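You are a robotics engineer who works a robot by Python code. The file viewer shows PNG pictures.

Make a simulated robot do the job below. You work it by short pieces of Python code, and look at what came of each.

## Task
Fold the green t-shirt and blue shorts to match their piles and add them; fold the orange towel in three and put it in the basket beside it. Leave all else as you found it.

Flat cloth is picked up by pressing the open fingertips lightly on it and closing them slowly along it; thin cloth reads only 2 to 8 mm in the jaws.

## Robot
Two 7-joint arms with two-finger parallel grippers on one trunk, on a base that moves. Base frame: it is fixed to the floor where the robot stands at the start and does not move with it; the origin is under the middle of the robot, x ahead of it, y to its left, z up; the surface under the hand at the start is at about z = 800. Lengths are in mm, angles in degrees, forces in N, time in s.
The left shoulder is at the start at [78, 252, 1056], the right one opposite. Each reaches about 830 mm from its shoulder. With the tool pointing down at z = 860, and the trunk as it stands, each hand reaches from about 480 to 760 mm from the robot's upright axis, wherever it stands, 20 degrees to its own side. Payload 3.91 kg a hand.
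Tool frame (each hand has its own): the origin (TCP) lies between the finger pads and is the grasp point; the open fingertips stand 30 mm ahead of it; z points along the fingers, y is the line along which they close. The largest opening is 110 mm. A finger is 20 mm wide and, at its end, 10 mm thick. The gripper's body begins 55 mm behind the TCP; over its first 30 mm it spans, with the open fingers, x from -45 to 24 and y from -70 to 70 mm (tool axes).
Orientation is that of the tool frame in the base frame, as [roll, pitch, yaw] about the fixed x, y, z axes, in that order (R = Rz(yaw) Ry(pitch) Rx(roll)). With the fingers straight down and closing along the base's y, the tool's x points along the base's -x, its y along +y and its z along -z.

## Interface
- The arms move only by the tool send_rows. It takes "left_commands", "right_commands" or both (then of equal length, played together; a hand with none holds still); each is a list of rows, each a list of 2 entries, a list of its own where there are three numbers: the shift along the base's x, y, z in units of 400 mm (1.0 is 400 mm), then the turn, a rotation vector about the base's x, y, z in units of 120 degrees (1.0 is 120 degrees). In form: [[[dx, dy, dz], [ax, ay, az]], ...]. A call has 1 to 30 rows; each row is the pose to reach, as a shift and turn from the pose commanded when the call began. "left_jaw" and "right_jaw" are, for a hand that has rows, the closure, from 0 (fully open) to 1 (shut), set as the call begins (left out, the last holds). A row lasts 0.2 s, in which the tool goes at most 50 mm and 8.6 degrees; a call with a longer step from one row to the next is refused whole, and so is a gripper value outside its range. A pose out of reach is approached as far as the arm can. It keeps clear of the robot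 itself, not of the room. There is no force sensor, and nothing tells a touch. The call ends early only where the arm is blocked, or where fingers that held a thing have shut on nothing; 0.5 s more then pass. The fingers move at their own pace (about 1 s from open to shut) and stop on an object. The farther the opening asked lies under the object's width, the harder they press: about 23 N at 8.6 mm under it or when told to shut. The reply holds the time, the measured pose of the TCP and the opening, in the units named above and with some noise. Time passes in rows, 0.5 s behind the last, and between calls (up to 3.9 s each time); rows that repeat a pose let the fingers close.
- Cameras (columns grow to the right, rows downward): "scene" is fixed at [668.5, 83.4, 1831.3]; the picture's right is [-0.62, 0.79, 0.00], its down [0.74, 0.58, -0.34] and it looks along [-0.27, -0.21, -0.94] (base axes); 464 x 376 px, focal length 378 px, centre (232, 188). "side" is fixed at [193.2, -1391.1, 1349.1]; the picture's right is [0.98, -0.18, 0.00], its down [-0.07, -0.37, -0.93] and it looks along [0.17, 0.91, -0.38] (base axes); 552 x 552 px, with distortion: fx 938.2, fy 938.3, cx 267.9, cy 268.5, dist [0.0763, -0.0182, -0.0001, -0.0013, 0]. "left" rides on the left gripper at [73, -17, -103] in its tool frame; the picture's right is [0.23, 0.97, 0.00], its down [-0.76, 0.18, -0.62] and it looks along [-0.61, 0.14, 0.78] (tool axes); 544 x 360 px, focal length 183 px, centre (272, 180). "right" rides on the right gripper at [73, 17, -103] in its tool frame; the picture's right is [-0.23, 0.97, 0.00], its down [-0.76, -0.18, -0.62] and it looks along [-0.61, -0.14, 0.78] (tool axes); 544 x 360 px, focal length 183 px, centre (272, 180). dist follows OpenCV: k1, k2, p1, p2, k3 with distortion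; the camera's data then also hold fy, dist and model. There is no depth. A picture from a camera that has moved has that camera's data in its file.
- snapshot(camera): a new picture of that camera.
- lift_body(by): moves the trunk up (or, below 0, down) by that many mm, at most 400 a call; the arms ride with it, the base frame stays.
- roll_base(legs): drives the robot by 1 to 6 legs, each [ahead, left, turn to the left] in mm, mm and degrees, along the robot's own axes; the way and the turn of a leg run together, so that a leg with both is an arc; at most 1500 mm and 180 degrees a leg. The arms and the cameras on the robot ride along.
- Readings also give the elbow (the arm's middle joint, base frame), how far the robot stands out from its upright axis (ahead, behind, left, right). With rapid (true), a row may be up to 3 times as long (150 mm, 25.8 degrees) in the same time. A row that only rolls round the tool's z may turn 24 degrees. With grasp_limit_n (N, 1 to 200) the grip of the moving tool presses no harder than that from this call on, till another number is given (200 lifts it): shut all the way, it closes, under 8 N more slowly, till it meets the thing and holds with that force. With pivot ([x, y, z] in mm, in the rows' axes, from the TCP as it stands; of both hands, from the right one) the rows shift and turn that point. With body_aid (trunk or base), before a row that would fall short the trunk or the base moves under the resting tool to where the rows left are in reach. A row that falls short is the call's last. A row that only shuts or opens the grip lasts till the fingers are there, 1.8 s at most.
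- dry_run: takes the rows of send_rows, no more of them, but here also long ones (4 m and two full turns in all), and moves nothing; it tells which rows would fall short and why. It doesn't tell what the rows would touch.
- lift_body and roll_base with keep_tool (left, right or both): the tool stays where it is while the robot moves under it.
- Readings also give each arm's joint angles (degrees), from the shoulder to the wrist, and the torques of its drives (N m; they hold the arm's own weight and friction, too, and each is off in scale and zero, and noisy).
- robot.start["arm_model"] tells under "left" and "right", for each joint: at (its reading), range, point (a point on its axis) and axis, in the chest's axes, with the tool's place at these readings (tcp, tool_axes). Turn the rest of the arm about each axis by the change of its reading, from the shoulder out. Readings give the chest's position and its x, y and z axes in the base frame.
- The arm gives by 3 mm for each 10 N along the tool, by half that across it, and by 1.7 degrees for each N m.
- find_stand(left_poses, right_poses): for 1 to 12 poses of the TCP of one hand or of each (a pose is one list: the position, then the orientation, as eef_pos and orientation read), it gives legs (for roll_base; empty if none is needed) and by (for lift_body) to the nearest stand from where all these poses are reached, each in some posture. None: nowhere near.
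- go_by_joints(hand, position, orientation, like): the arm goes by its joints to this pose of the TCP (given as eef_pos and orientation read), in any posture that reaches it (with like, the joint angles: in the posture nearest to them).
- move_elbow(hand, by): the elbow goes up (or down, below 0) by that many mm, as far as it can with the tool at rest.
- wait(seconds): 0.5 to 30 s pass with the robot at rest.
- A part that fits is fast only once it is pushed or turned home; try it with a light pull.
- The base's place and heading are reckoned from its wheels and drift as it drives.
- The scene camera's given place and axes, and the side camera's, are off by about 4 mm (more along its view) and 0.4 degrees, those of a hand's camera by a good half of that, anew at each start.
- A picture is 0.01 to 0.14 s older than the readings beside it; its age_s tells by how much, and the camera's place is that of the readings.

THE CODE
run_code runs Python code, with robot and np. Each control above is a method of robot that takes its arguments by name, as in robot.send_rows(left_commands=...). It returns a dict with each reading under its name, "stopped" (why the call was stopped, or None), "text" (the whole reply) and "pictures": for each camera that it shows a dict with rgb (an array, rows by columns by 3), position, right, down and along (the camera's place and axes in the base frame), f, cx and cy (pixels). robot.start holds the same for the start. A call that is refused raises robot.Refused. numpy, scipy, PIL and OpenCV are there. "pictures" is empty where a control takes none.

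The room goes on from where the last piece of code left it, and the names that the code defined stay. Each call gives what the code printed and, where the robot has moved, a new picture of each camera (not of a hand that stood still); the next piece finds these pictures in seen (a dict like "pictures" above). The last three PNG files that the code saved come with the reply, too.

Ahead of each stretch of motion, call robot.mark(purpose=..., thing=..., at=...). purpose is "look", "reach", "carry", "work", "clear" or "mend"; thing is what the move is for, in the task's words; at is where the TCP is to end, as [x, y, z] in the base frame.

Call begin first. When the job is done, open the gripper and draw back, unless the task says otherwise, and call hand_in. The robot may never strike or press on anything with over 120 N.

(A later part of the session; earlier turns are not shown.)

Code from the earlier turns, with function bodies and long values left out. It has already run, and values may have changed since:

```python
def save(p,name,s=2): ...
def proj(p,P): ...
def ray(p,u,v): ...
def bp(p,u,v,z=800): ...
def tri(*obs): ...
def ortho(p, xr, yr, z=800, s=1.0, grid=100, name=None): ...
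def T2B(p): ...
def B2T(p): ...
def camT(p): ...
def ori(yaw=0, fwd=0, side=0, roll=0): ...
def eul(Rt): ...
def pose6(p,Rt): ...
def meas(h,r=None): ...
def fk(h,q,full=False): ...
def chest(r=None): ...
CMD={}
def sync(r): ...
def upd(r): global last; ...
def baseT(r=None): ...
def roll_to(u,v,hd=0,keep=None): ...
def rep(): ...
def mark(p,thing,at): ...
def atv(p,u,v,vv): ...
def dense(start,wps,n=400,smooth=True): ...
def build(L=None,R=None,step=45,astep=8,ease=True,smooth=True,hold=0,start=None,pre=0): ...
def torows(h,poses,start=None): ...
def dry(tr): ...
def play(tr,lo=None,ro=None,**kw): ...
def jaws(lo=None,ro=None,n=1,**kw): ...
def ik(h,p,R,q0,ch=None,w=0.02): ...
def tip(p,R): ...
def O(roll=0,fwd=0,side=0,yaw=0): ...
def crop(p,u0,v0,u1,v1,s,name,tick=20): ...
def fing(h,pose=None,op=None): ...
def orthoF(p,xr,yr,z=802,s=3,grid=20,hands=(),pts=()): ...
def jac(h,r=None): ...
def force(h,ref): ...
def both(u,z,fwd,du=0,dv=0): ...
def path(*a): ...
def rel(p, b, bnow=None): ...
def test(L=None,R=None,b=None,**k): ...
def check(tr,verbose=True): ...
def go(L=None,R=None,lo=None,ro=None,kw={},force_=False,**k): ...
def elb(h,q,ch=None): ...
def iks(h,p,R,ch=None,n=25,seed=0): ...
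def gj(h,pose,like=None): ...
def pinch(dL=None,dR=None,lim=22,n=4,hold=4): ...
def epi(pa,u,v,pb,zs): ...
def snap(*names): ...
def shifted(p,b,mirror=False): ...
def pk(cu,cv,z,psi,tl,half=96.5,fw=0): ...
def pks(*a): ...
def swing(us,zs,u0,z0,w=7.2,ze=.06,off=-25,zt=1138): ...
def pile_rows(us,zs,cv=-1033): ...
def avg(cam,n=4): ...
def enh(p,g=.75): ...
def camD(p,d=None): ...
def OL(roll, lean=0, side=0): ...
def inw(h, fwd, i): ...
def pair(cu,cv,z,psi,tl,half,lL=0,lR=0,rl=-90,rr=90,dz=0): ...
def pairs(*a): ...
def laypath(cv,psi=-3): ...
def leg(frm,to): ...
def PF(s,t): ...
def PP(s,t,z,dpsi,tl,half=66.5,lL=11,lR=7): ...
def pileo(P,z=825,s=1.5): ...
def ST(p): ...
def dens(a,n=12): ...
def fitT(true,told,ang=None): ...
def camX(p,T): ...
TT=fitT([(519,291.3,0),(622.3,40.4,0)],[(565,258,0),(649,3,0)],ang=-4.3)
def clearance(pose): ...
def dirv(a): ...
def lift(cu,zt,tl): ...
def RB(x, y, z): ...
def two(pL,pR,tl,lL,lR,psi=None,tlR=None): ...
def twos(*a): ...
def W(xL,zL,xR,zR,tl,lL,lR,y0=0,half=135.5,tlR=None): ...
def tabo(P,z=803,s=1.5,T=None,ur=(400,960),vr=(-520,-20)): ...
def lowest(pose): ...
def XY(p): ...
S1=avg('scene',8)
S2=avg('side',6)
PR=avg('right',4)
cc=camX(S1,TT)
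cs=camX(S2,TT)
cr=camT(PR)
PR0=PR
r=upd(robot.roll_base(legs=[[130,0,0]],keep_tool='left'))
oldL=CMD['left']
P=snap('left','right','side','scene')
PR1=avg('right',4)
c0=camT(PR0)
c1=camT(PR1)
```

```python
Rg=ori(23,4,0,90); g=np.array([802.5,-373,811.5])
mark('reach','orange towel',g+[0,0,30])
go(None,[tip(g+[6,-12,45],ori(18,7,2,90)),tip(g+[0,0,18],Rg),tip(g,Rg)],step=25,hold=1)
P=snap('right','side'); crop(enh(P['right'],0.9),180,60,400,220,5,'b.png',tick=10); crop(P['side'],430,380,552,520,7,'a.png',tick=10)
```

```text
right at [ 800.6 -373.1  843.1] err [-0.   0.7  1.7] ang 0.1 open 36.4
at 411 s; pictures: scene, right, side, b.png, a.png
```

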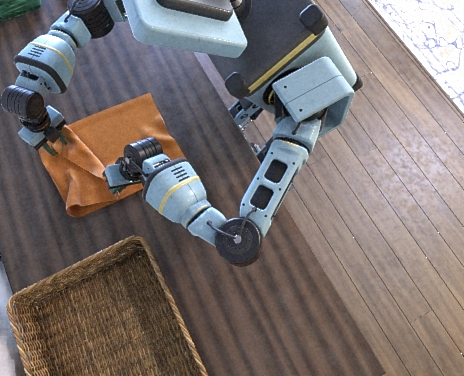

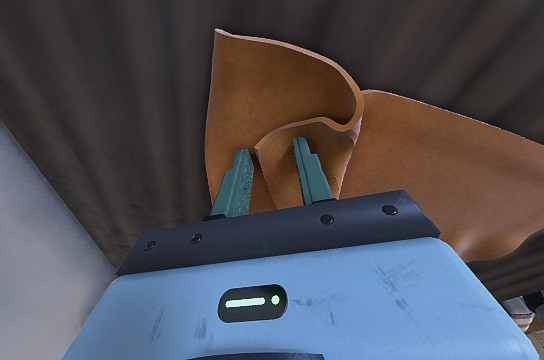

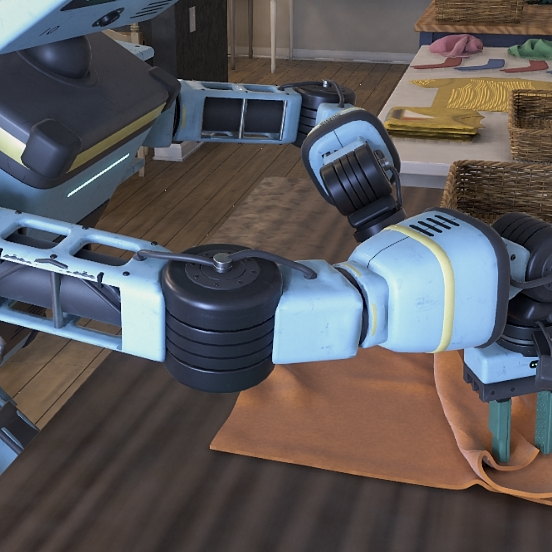

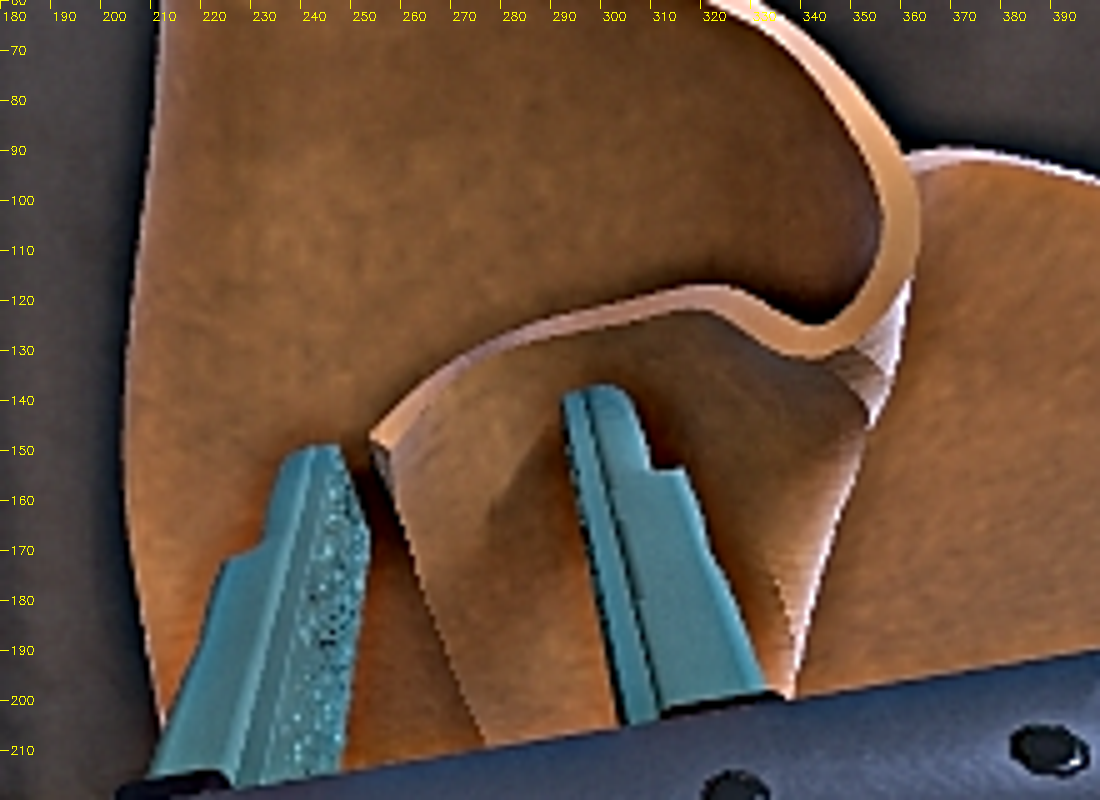

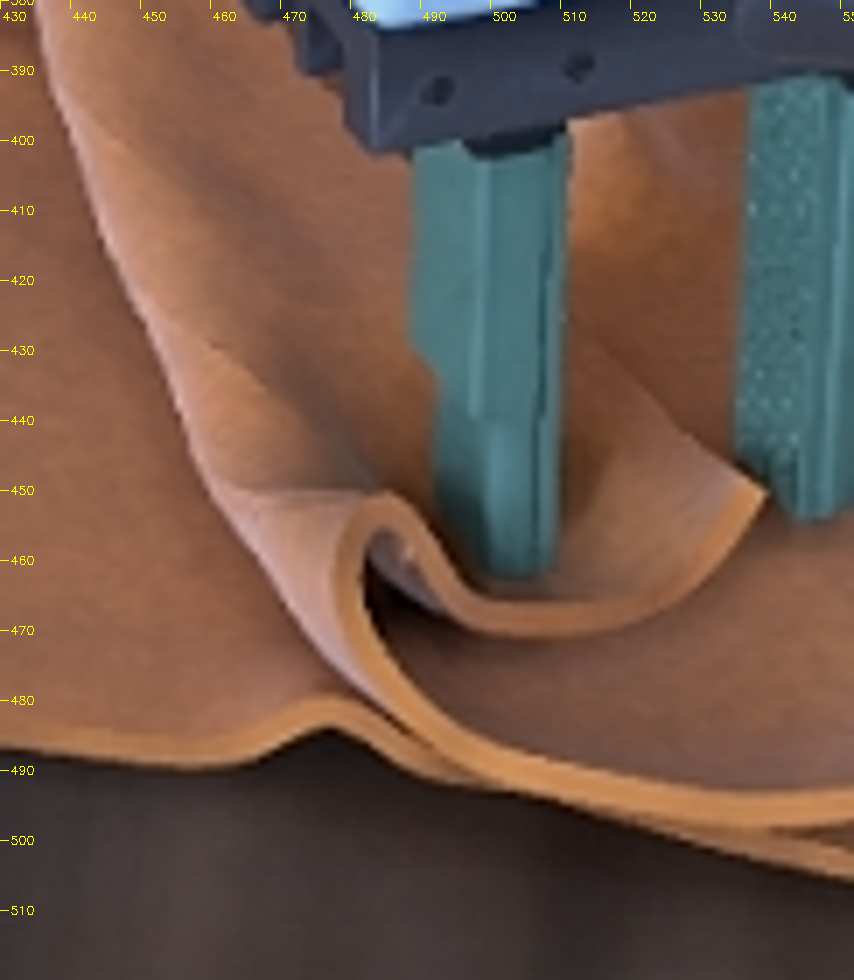

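```python
pinch(dR=13*dirv(203)+[0,0,0.5],lim=22,n=4,hold=4)
P=snap('right','side'); crop(enh(P['right'],0.9),180,60,400,220,5,'b.png',tick=10); crop(P['side'],430,380,552,520,7,'a.png',tick=10)
```

```text
right at [ 789.6 -378.4  843.7] err [0.9 0.5 1.8] ang 0.3 open 4.4
at 413 s; pictures: scene, right, side, b.png, a.png
```

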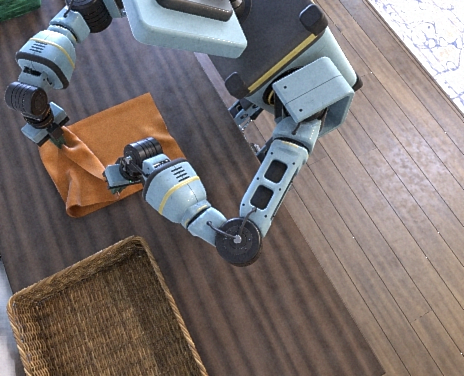

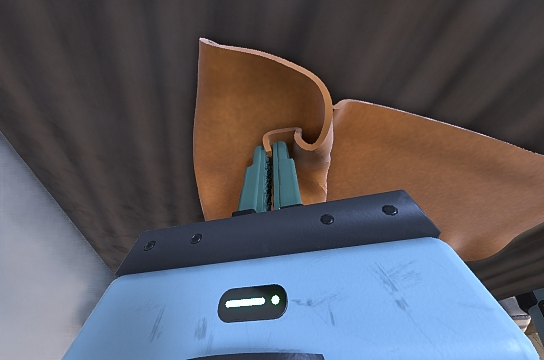

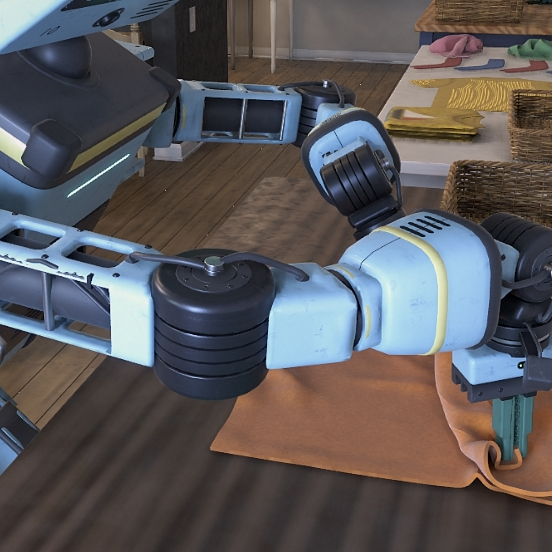

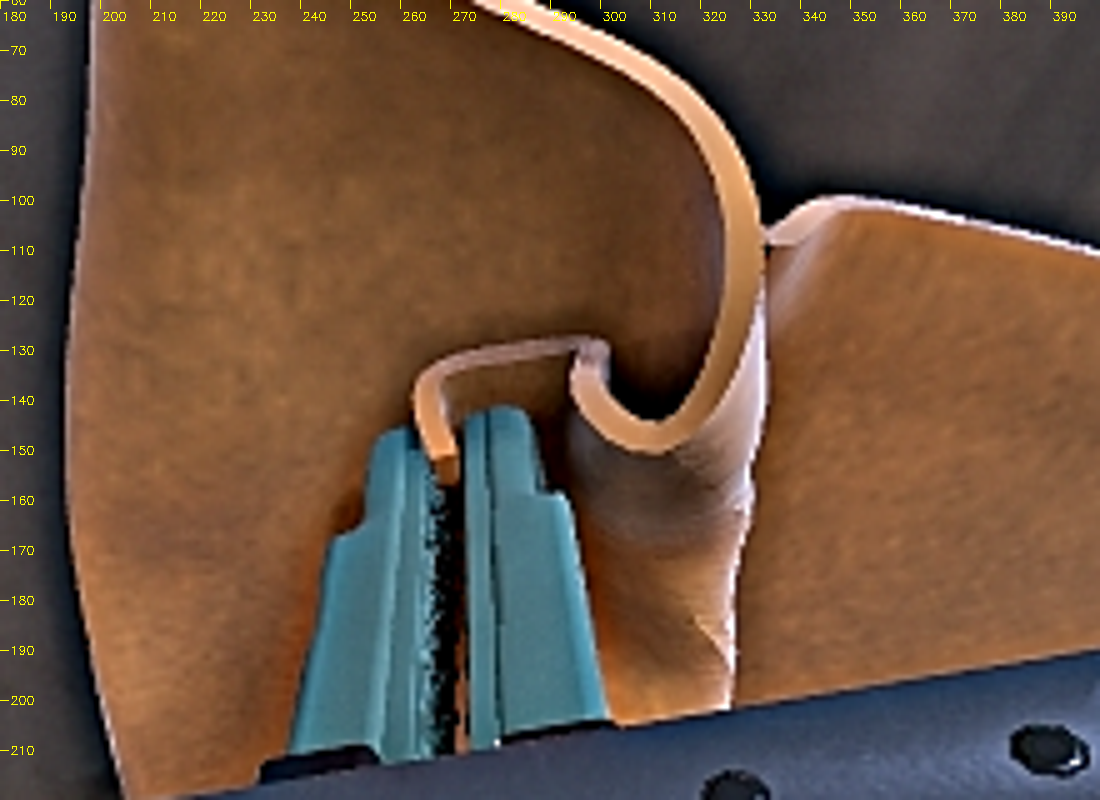

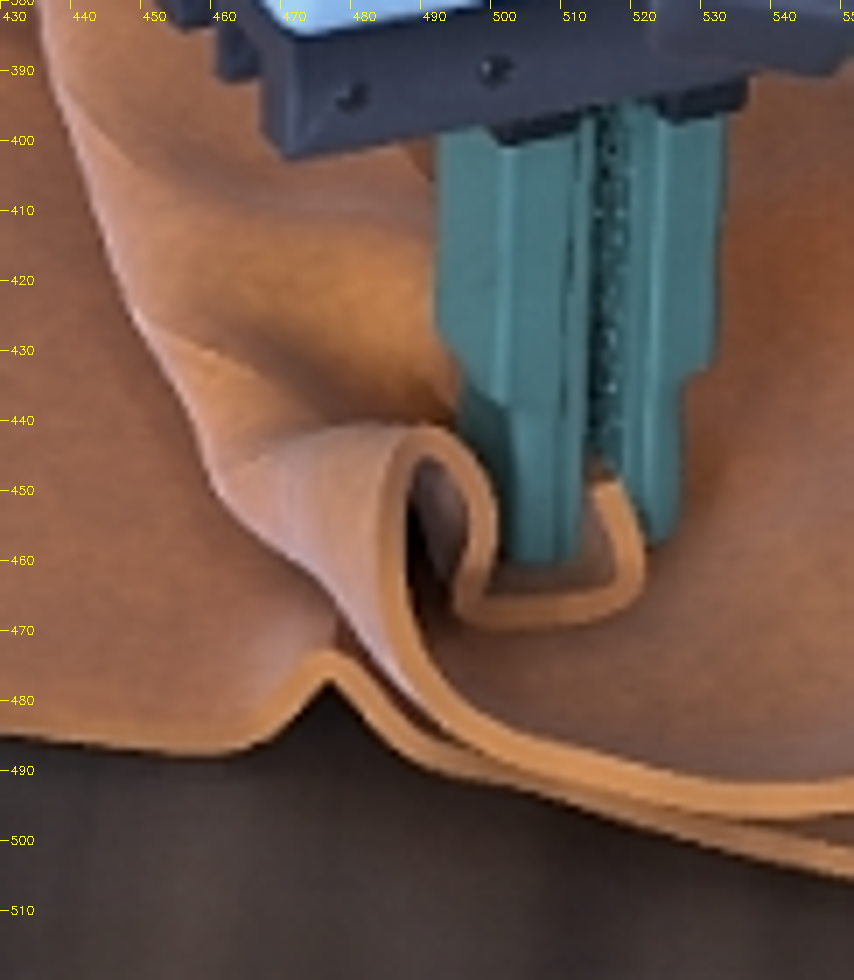

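```python
print(XY(CMD['left'][0]+30*CMD['left'][1][:,2]),XY(CMD['right'][0]+30*CMD['right'][1][:,2]))
l1=two(RB(585,120,862),RB(655,-105,862),30,9,3,tlR=8); l1=(l1[0],tip(RB(655,-105,862),ori(16,8,2,90)))
l2=two(RB(660,118,935),RB(680,-135,935),36,9,5,tlR=25)
l3=two(RB(730,116,975),RB(730,-145,975),45,9,6)
l4=two(RB(768,116,972),RB(768,-145,972),50,9,6)
L=[l1[0],l2[0],l3[0],l4[0]]; R=[l1[1],l2[1],l3[1],l4[1]]
mark('mend','orange towel',RB(745,-14,992))
go(L,R,step=26,astep=6,kw=dict(grasp_limit_n=200))
P=snap('left','right','side','scene')
save(tabo(P,z=804),'a.png',1); save(np.vstack([P['left']['rgb'],P['right']['rgb']]),'b.png',2)
```

```text
[563.6 118.3 830. ] [656.3 -98.2 812. ]
left at [ 895.4 -170.4  992. ] err [-0.6 -3.8  1. ] ang 0.7 open 4.6
right at [ 874.9 -430.9  992.4] err [-0.3  3.7  1.2] ang 0.6 open 3.7
at 417 s; pictures: scene, right, left, side, a.png, b.png
```

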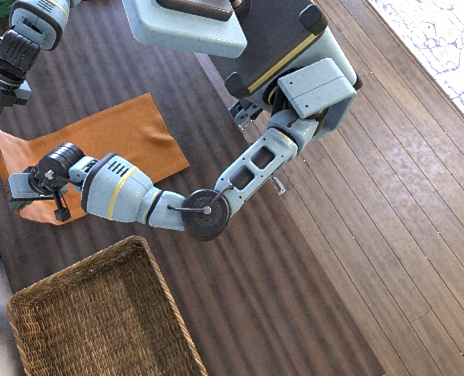

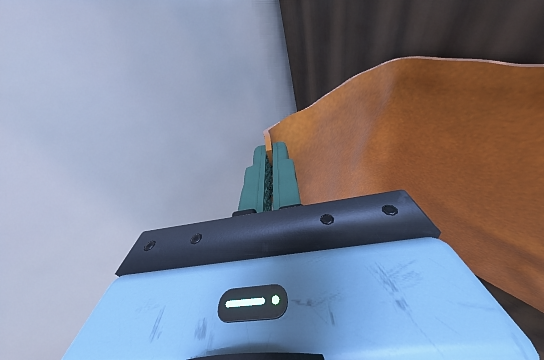

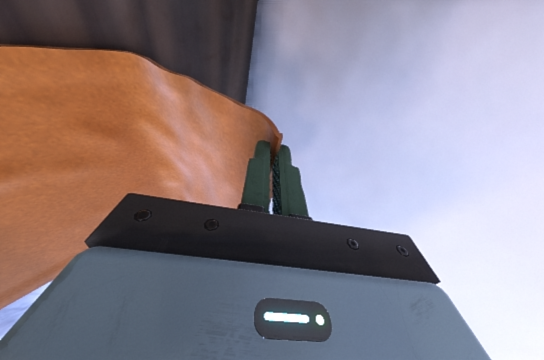

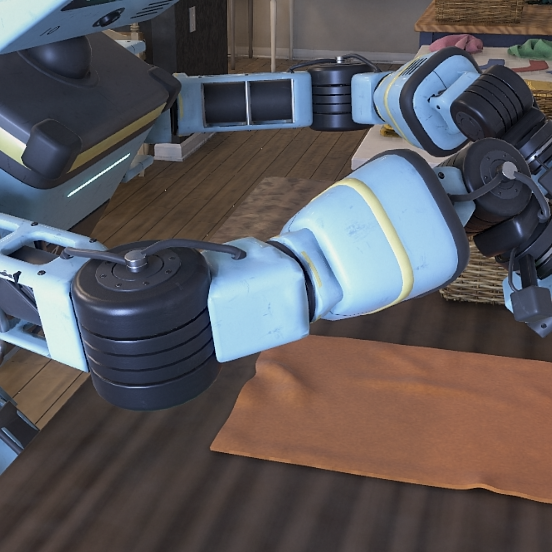

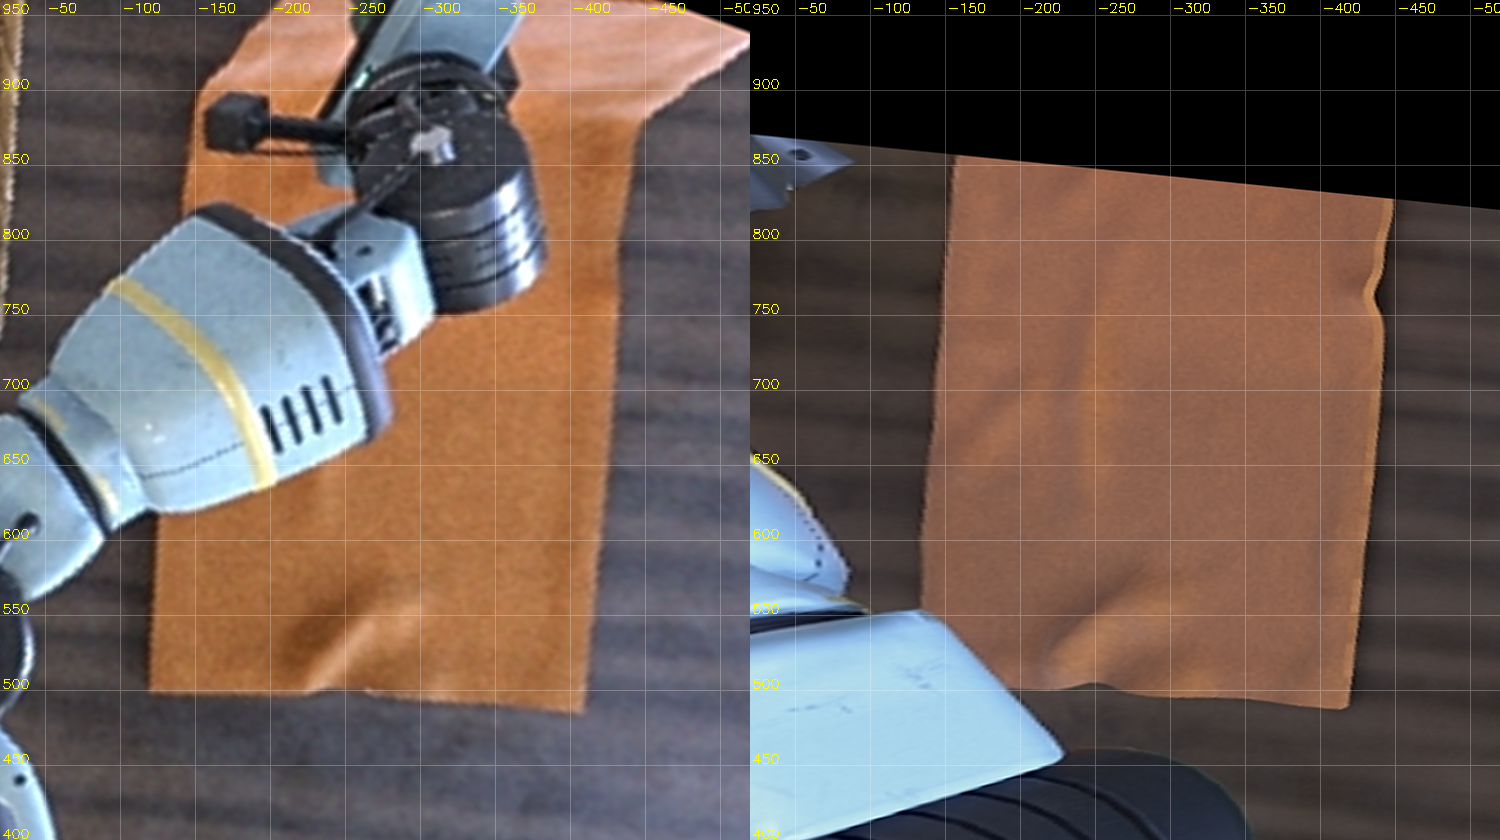

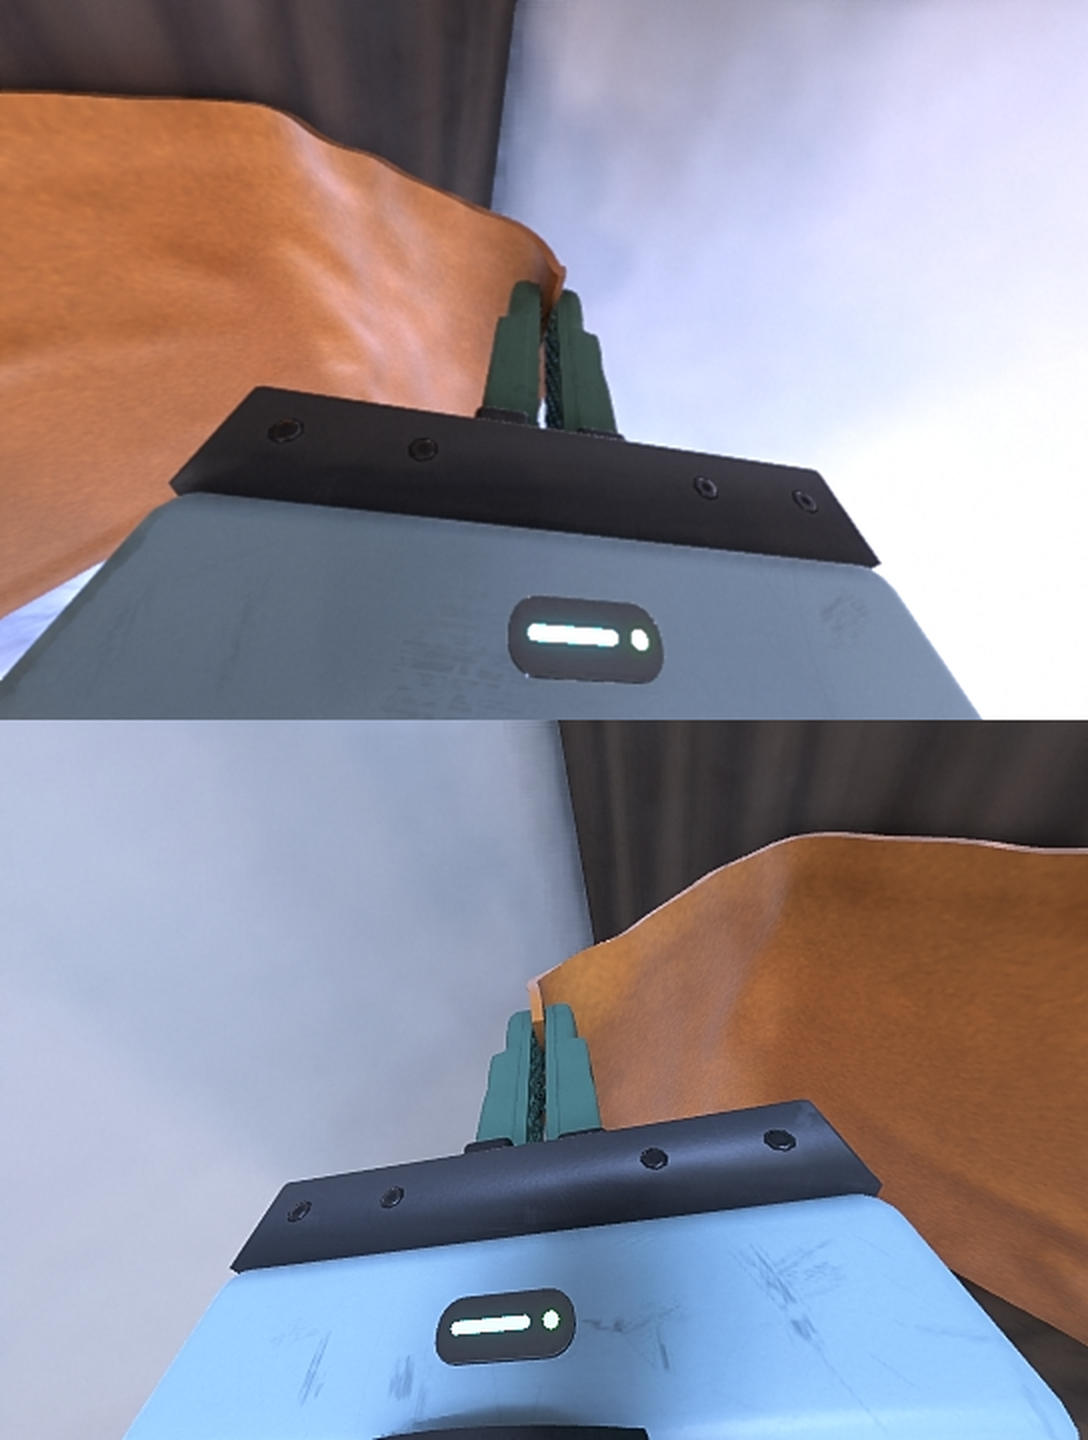

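```python
def W2(x,z,tl,y0=-11,half=125.5,dx=0): return (RB(x-dx,y0+half,z),RB(x+dx,y0-half,z),tl,9,6)
L,R=twos(W2(722,962,46,-12.5,126),W2(668,926,41),W2(615,880,36),W2(583,845,32,dx=2),W2(570,826,30,dx=3))
mark('work','orange towel',RB(555,-11,852))
go(L,R,step=26,astep=6)
P=snap('left','right','side','scene')
save(tabo(P,z=810),'a.png',1); save(np.vstack([P['left']['rgb'],P['right']['rgb']]),'b.png',2)
```

```text
left at [ 703.3 -153.9  851.5] err [ 0.1 -0.5 -0.2] ang 0.2 open 4.6
right at [ 689.3 -411.7  851.2] err [ 0.   0.1 -0.6] ang 0.3 open 3.7
at 420 s; pictures: scene, right, left, side, a.png, b.png
```

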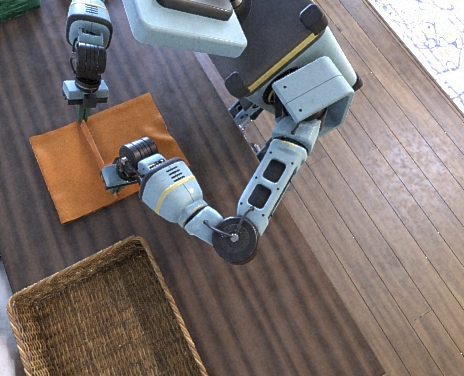

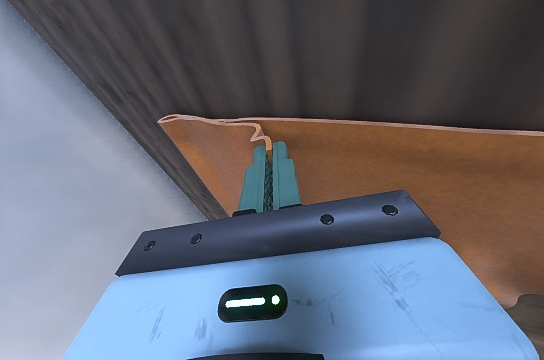

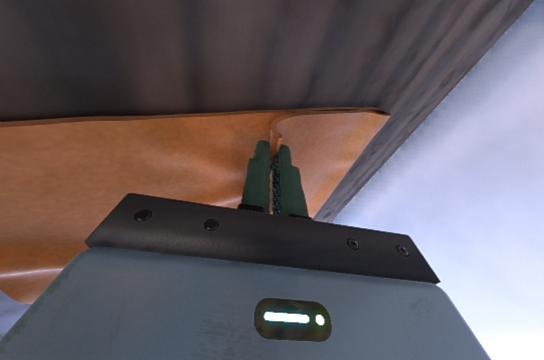

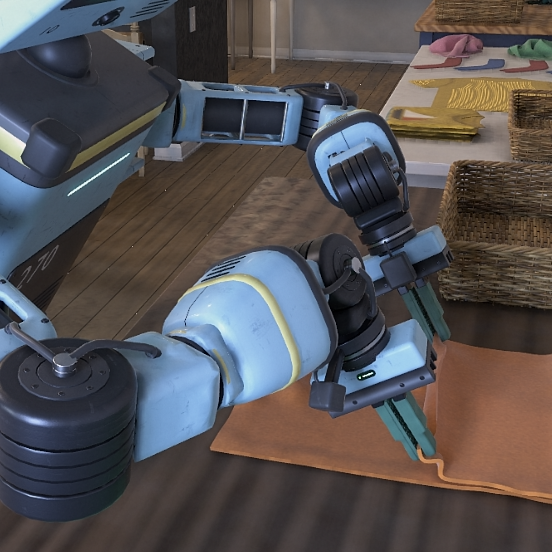

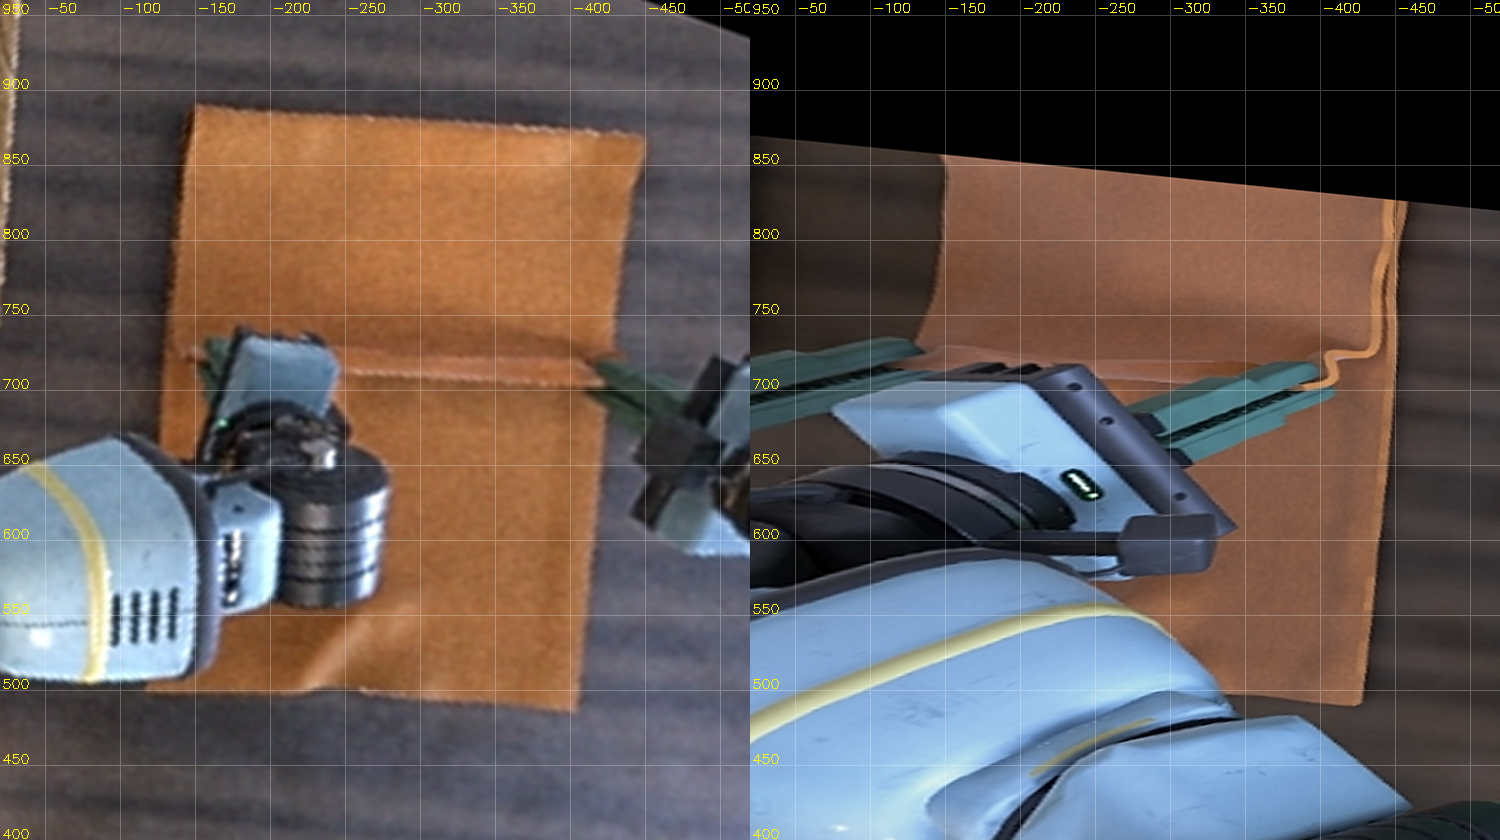

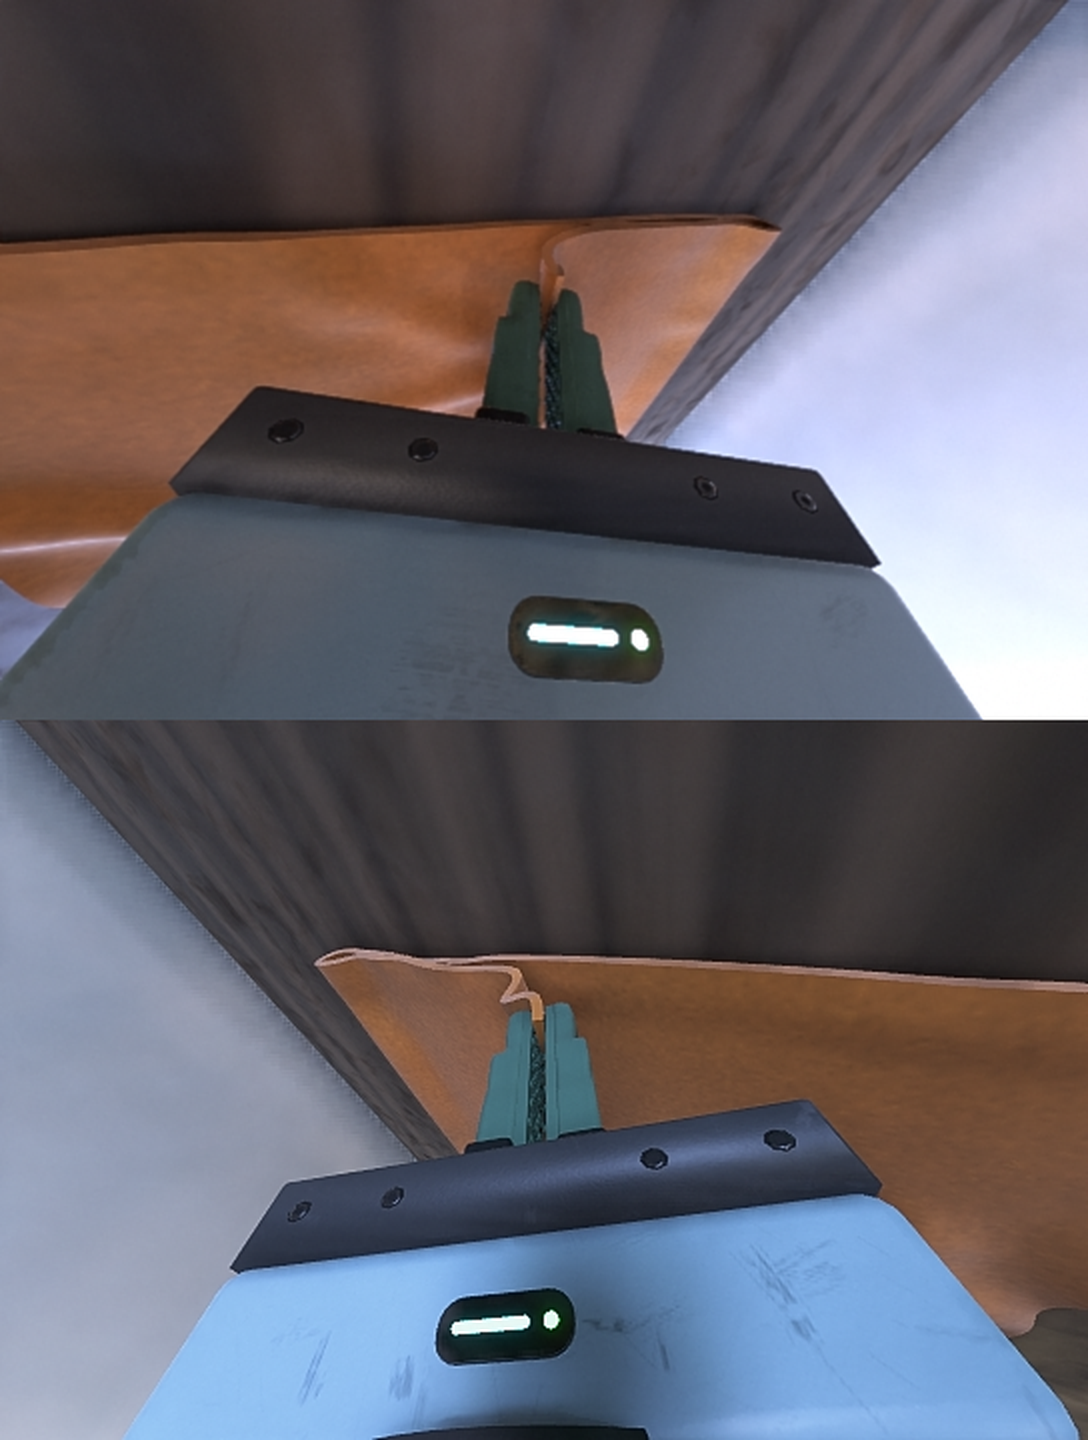

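```python
L,R=twos(W2(562,821,30,dx=2)); mark('work','orange towel',RB(547,-11,847)); go(L,R,step=12)
mark('clear','orange towel',RB(500,-11,870))
jaws(34,34)
def W3(xL,yL,xR,yR,z,tl,l=0): return (RB(xL,yL,z),RB(xR,yR,z),tl,l,l)
L,R=twos(W2(535,824,27,dx=2),W3(490,118,494,-138,850,20,4),W3(415,121,422,-137,872,9,1),W3(364,121,372,-136,850,3))
mark('reach','orange towel',RB(365,-8,832))
go(L,R,step=28,astep=6)
P=snap('left','right','side','scene')
save(tabo(P,z=806),'a.png',1)
gL=tip(RB(361,121,801.5),L[-1][1]); gR=tip(RB(370,-136,801.5),R[-1][1])
a=orthoF(P['left'],(440,600),(-220,-60),z=804,s=4,grid=20,hands=[('left',gL,38)]); b=orthoF(P['right'],(440,600),(-470,-310),z=804,s=4,grid=20,hands=[('right',gR,38)])
save(np.hstack([a,b]),'b.png',1)
```

```text
left at [ 696.4 -153.   846.1] err [-0.  -0.2 -0.6] ang 0.2 open 4.6
right at [ 680.1 -410.6  846.6] err [-0.3  0.6 -0.2] ang 0.3 open 3.7
left at [ 696.6 -153.   846.2] err [ 0.2 -0.2 -0.5] ang 0.2 open 33.7
right at [ 680.4 -410.7  846.3] err [-0.1  0.5 -0.5] ang 0.3 open 33.8
left at [ 514.1 -137.5  879.7] err [-0.2 -0.5 -0.3] ang 0.3 open 33.7
right at [ 501.9 -393.5  879.7] err [-0.6  0.4 -0.3] ang 0.2 open 33.8
at 424 s; pictures: scene, right, left, side, a.png, b.png
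```

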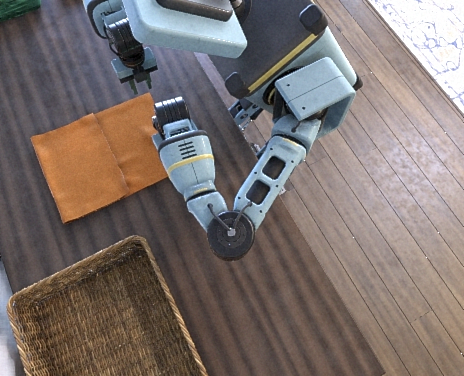

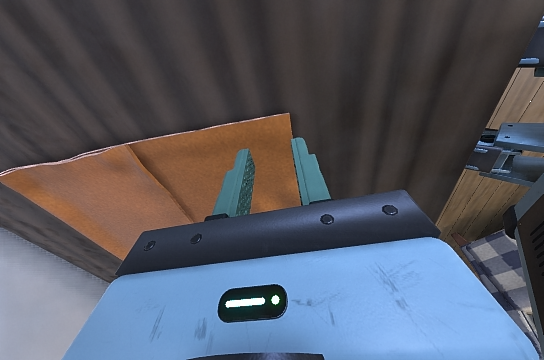

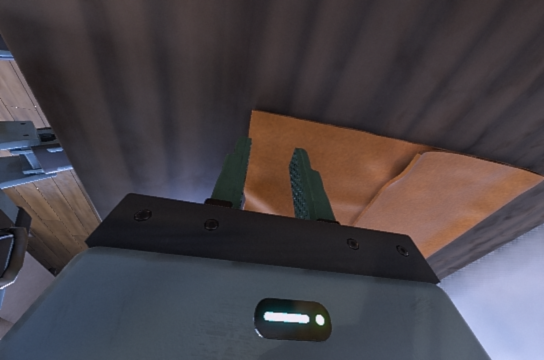

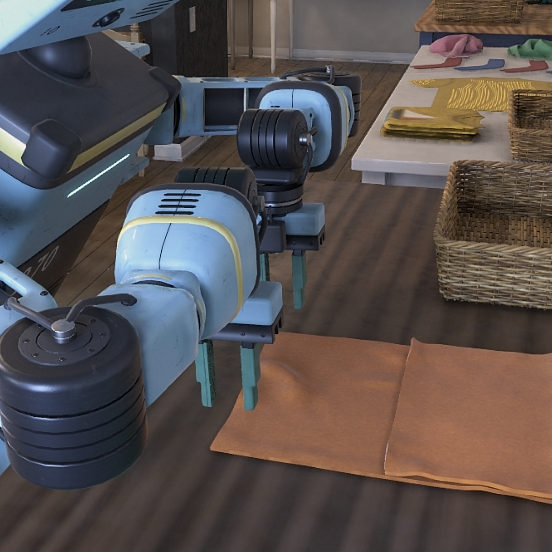

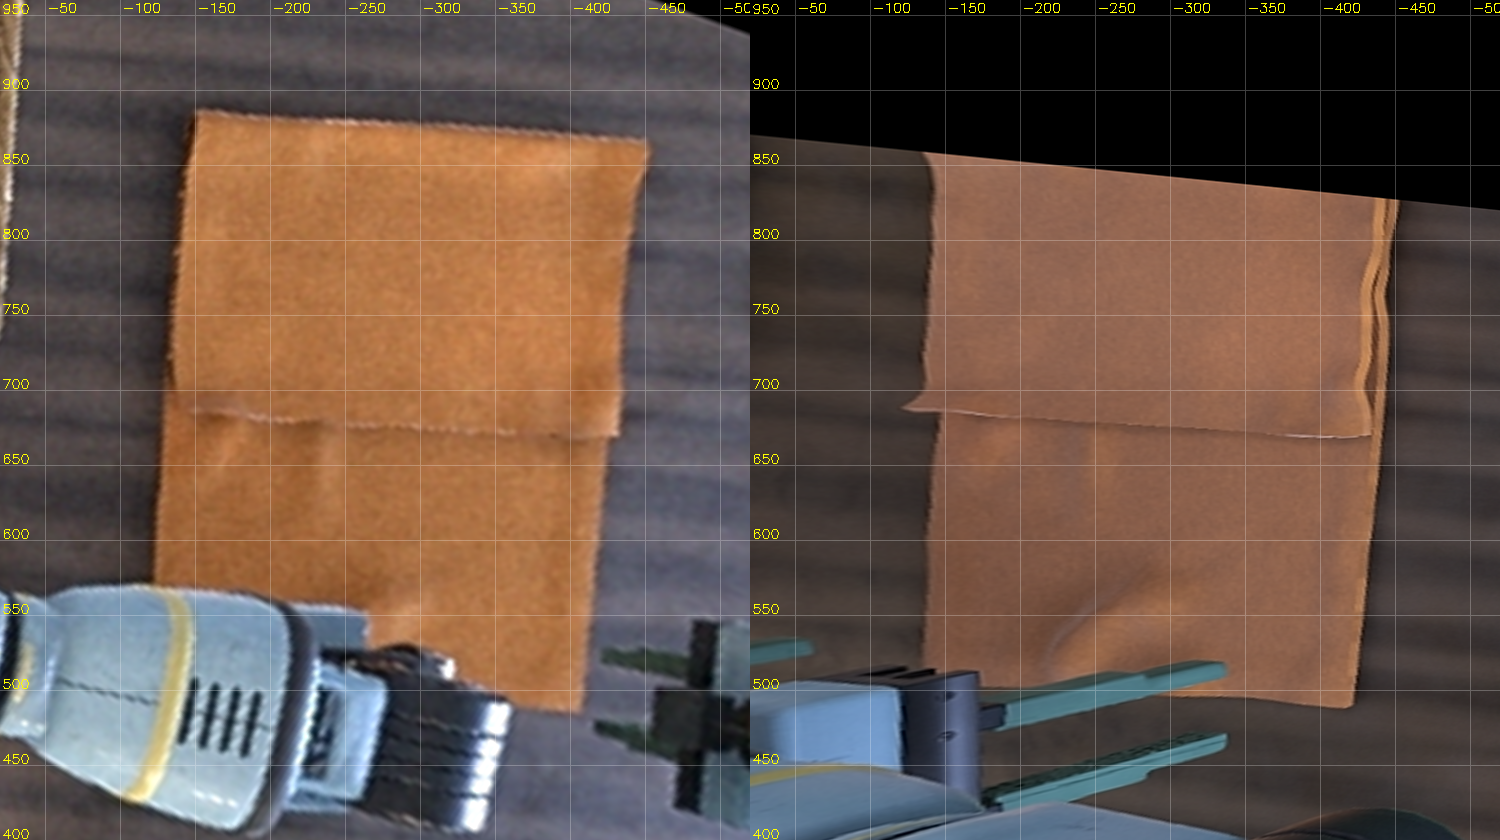

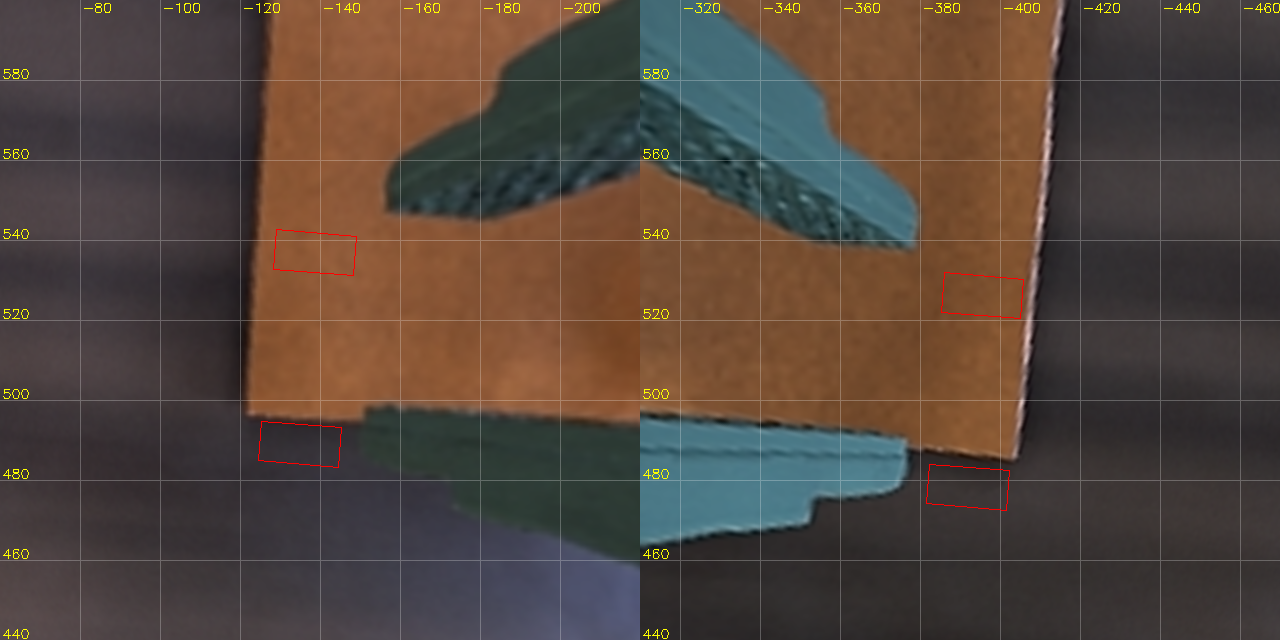

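```python
L,R=twos(W3(359.5,119,369.5,-133,822,3),W3(359.5,119,369.5,-133,802,3))
go(L,R,lo=38,ro=38,step=16,hold=1)
b=baseT()[2]
pinch(dL=13*dirv(b),dR=13*dirv(b),lim=22,n=4,hold=4)
P=snap('left','right','side')
save(np.vstack([crop(P['left'],150,60,400,220,4,None),crop(P['right'],150,60,400,220,4,None)]),'b.png',1)
```

```text
left at [ 509.8 -139.   832.2] err [ 0.1 -0.4  0.2] ang 0.3 open 37.6
right at [ 500.4 -390.5  832.3] err [0.1 0.1 0.3] ang 0.2 open 37.7
left at [ 522.6 -139.7  832.9] err [-0.  -0.1  0.9] ang 0.3 open 4.4
right at [ 512.7 -391.4  832.6] err [-0.6  0.2  0.6] ang 0.0 open 4.8
at 427 s; pictures: scene, right, left, side, b.png
```

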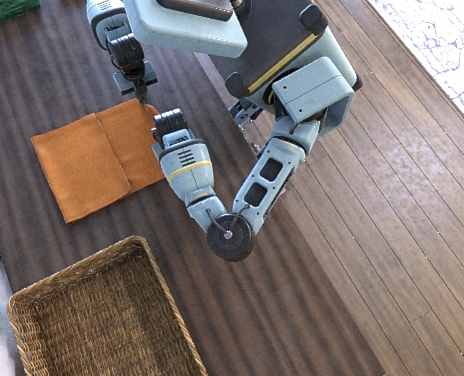

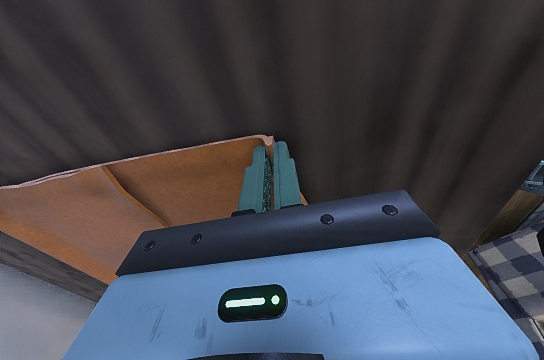

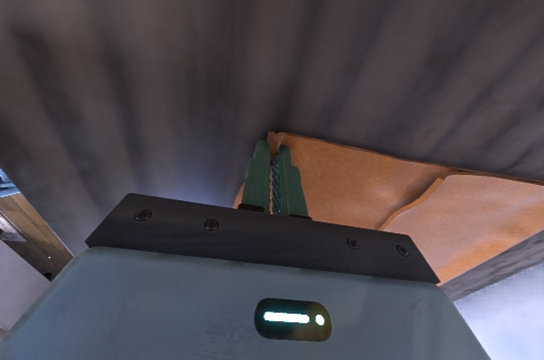

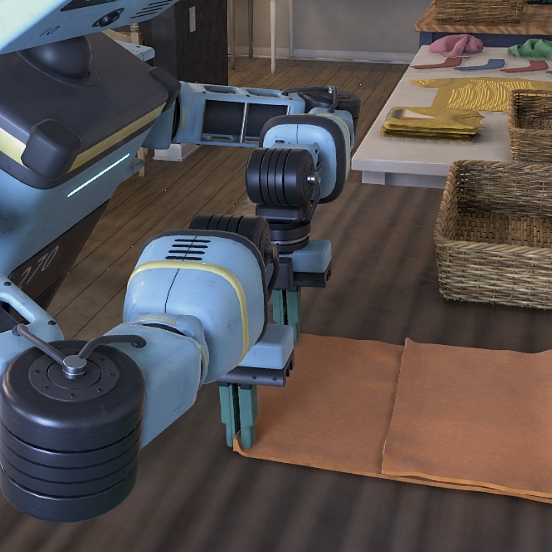

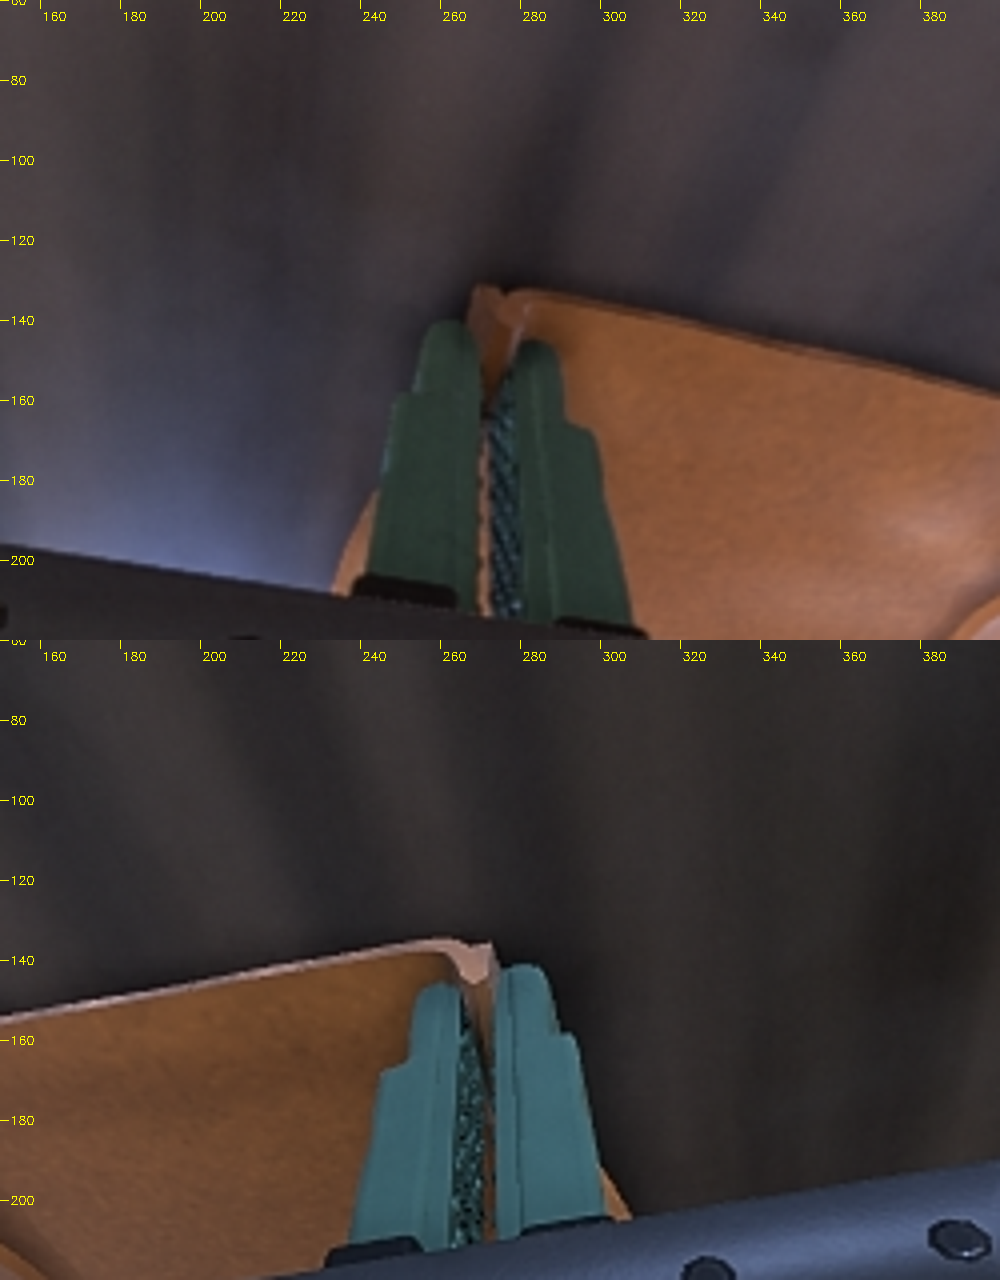

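```python
w=[W3(383,119,392,-134,832,3),W3(430,119,437,-136,888,2),W3(490,119,494,-138,938,2),W3(548,119,550,-139,953,2),W3(607,119,607,-139,914,0),W3(656,119,655,-139,865,-2),W3(678,119,677,-139,832,-3)]
L,R=twos(*w); test(L,R)
w2=[W3(700,119,699,-139,830,5),W3(722,119,721,-139,833,14),W3(715,119,714,-139,880,18)]
L,R=twos(*(w+w2)); test(L,R)
```

```text
None every row is in reach
None every row is in reach
at 427 s; pictures: scene, side
```

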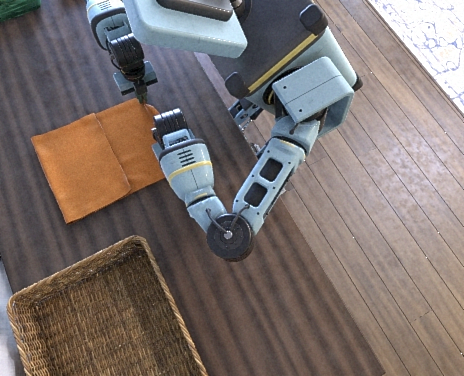

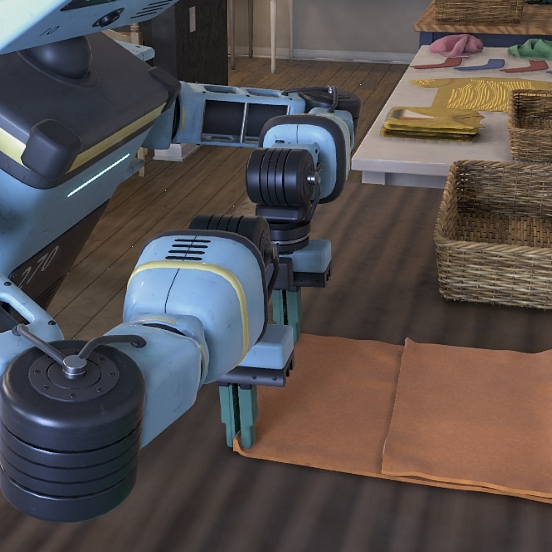

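```python
L,R=twos(*w)
mark('work','orange towel',RB(679,-10,862))
go(L,R,step=27,astep=6,kw=dict(grasp_limit_n=200))
P=snap('left','right','side','scene')
save(tabo(P,z=812),'a.png',1); save(np.vstack([P['left']['rgb'],P['right']['rgb']]),'b.png',2); crop(P['side'],340,320,552,520,5,'c.png')
```

```text
left at [ 830.3 -163.7  861.6] err [-0.1 -0.5 -0.4] ang 0.4 open 4.2
right at [ 809.3 -420.3  861.8] err [-0.3  0.2 -0.2] ang 0.3 open 4.8
at 431 s; pictures: scene, right, left, side, a.png, b.png, c.png
```

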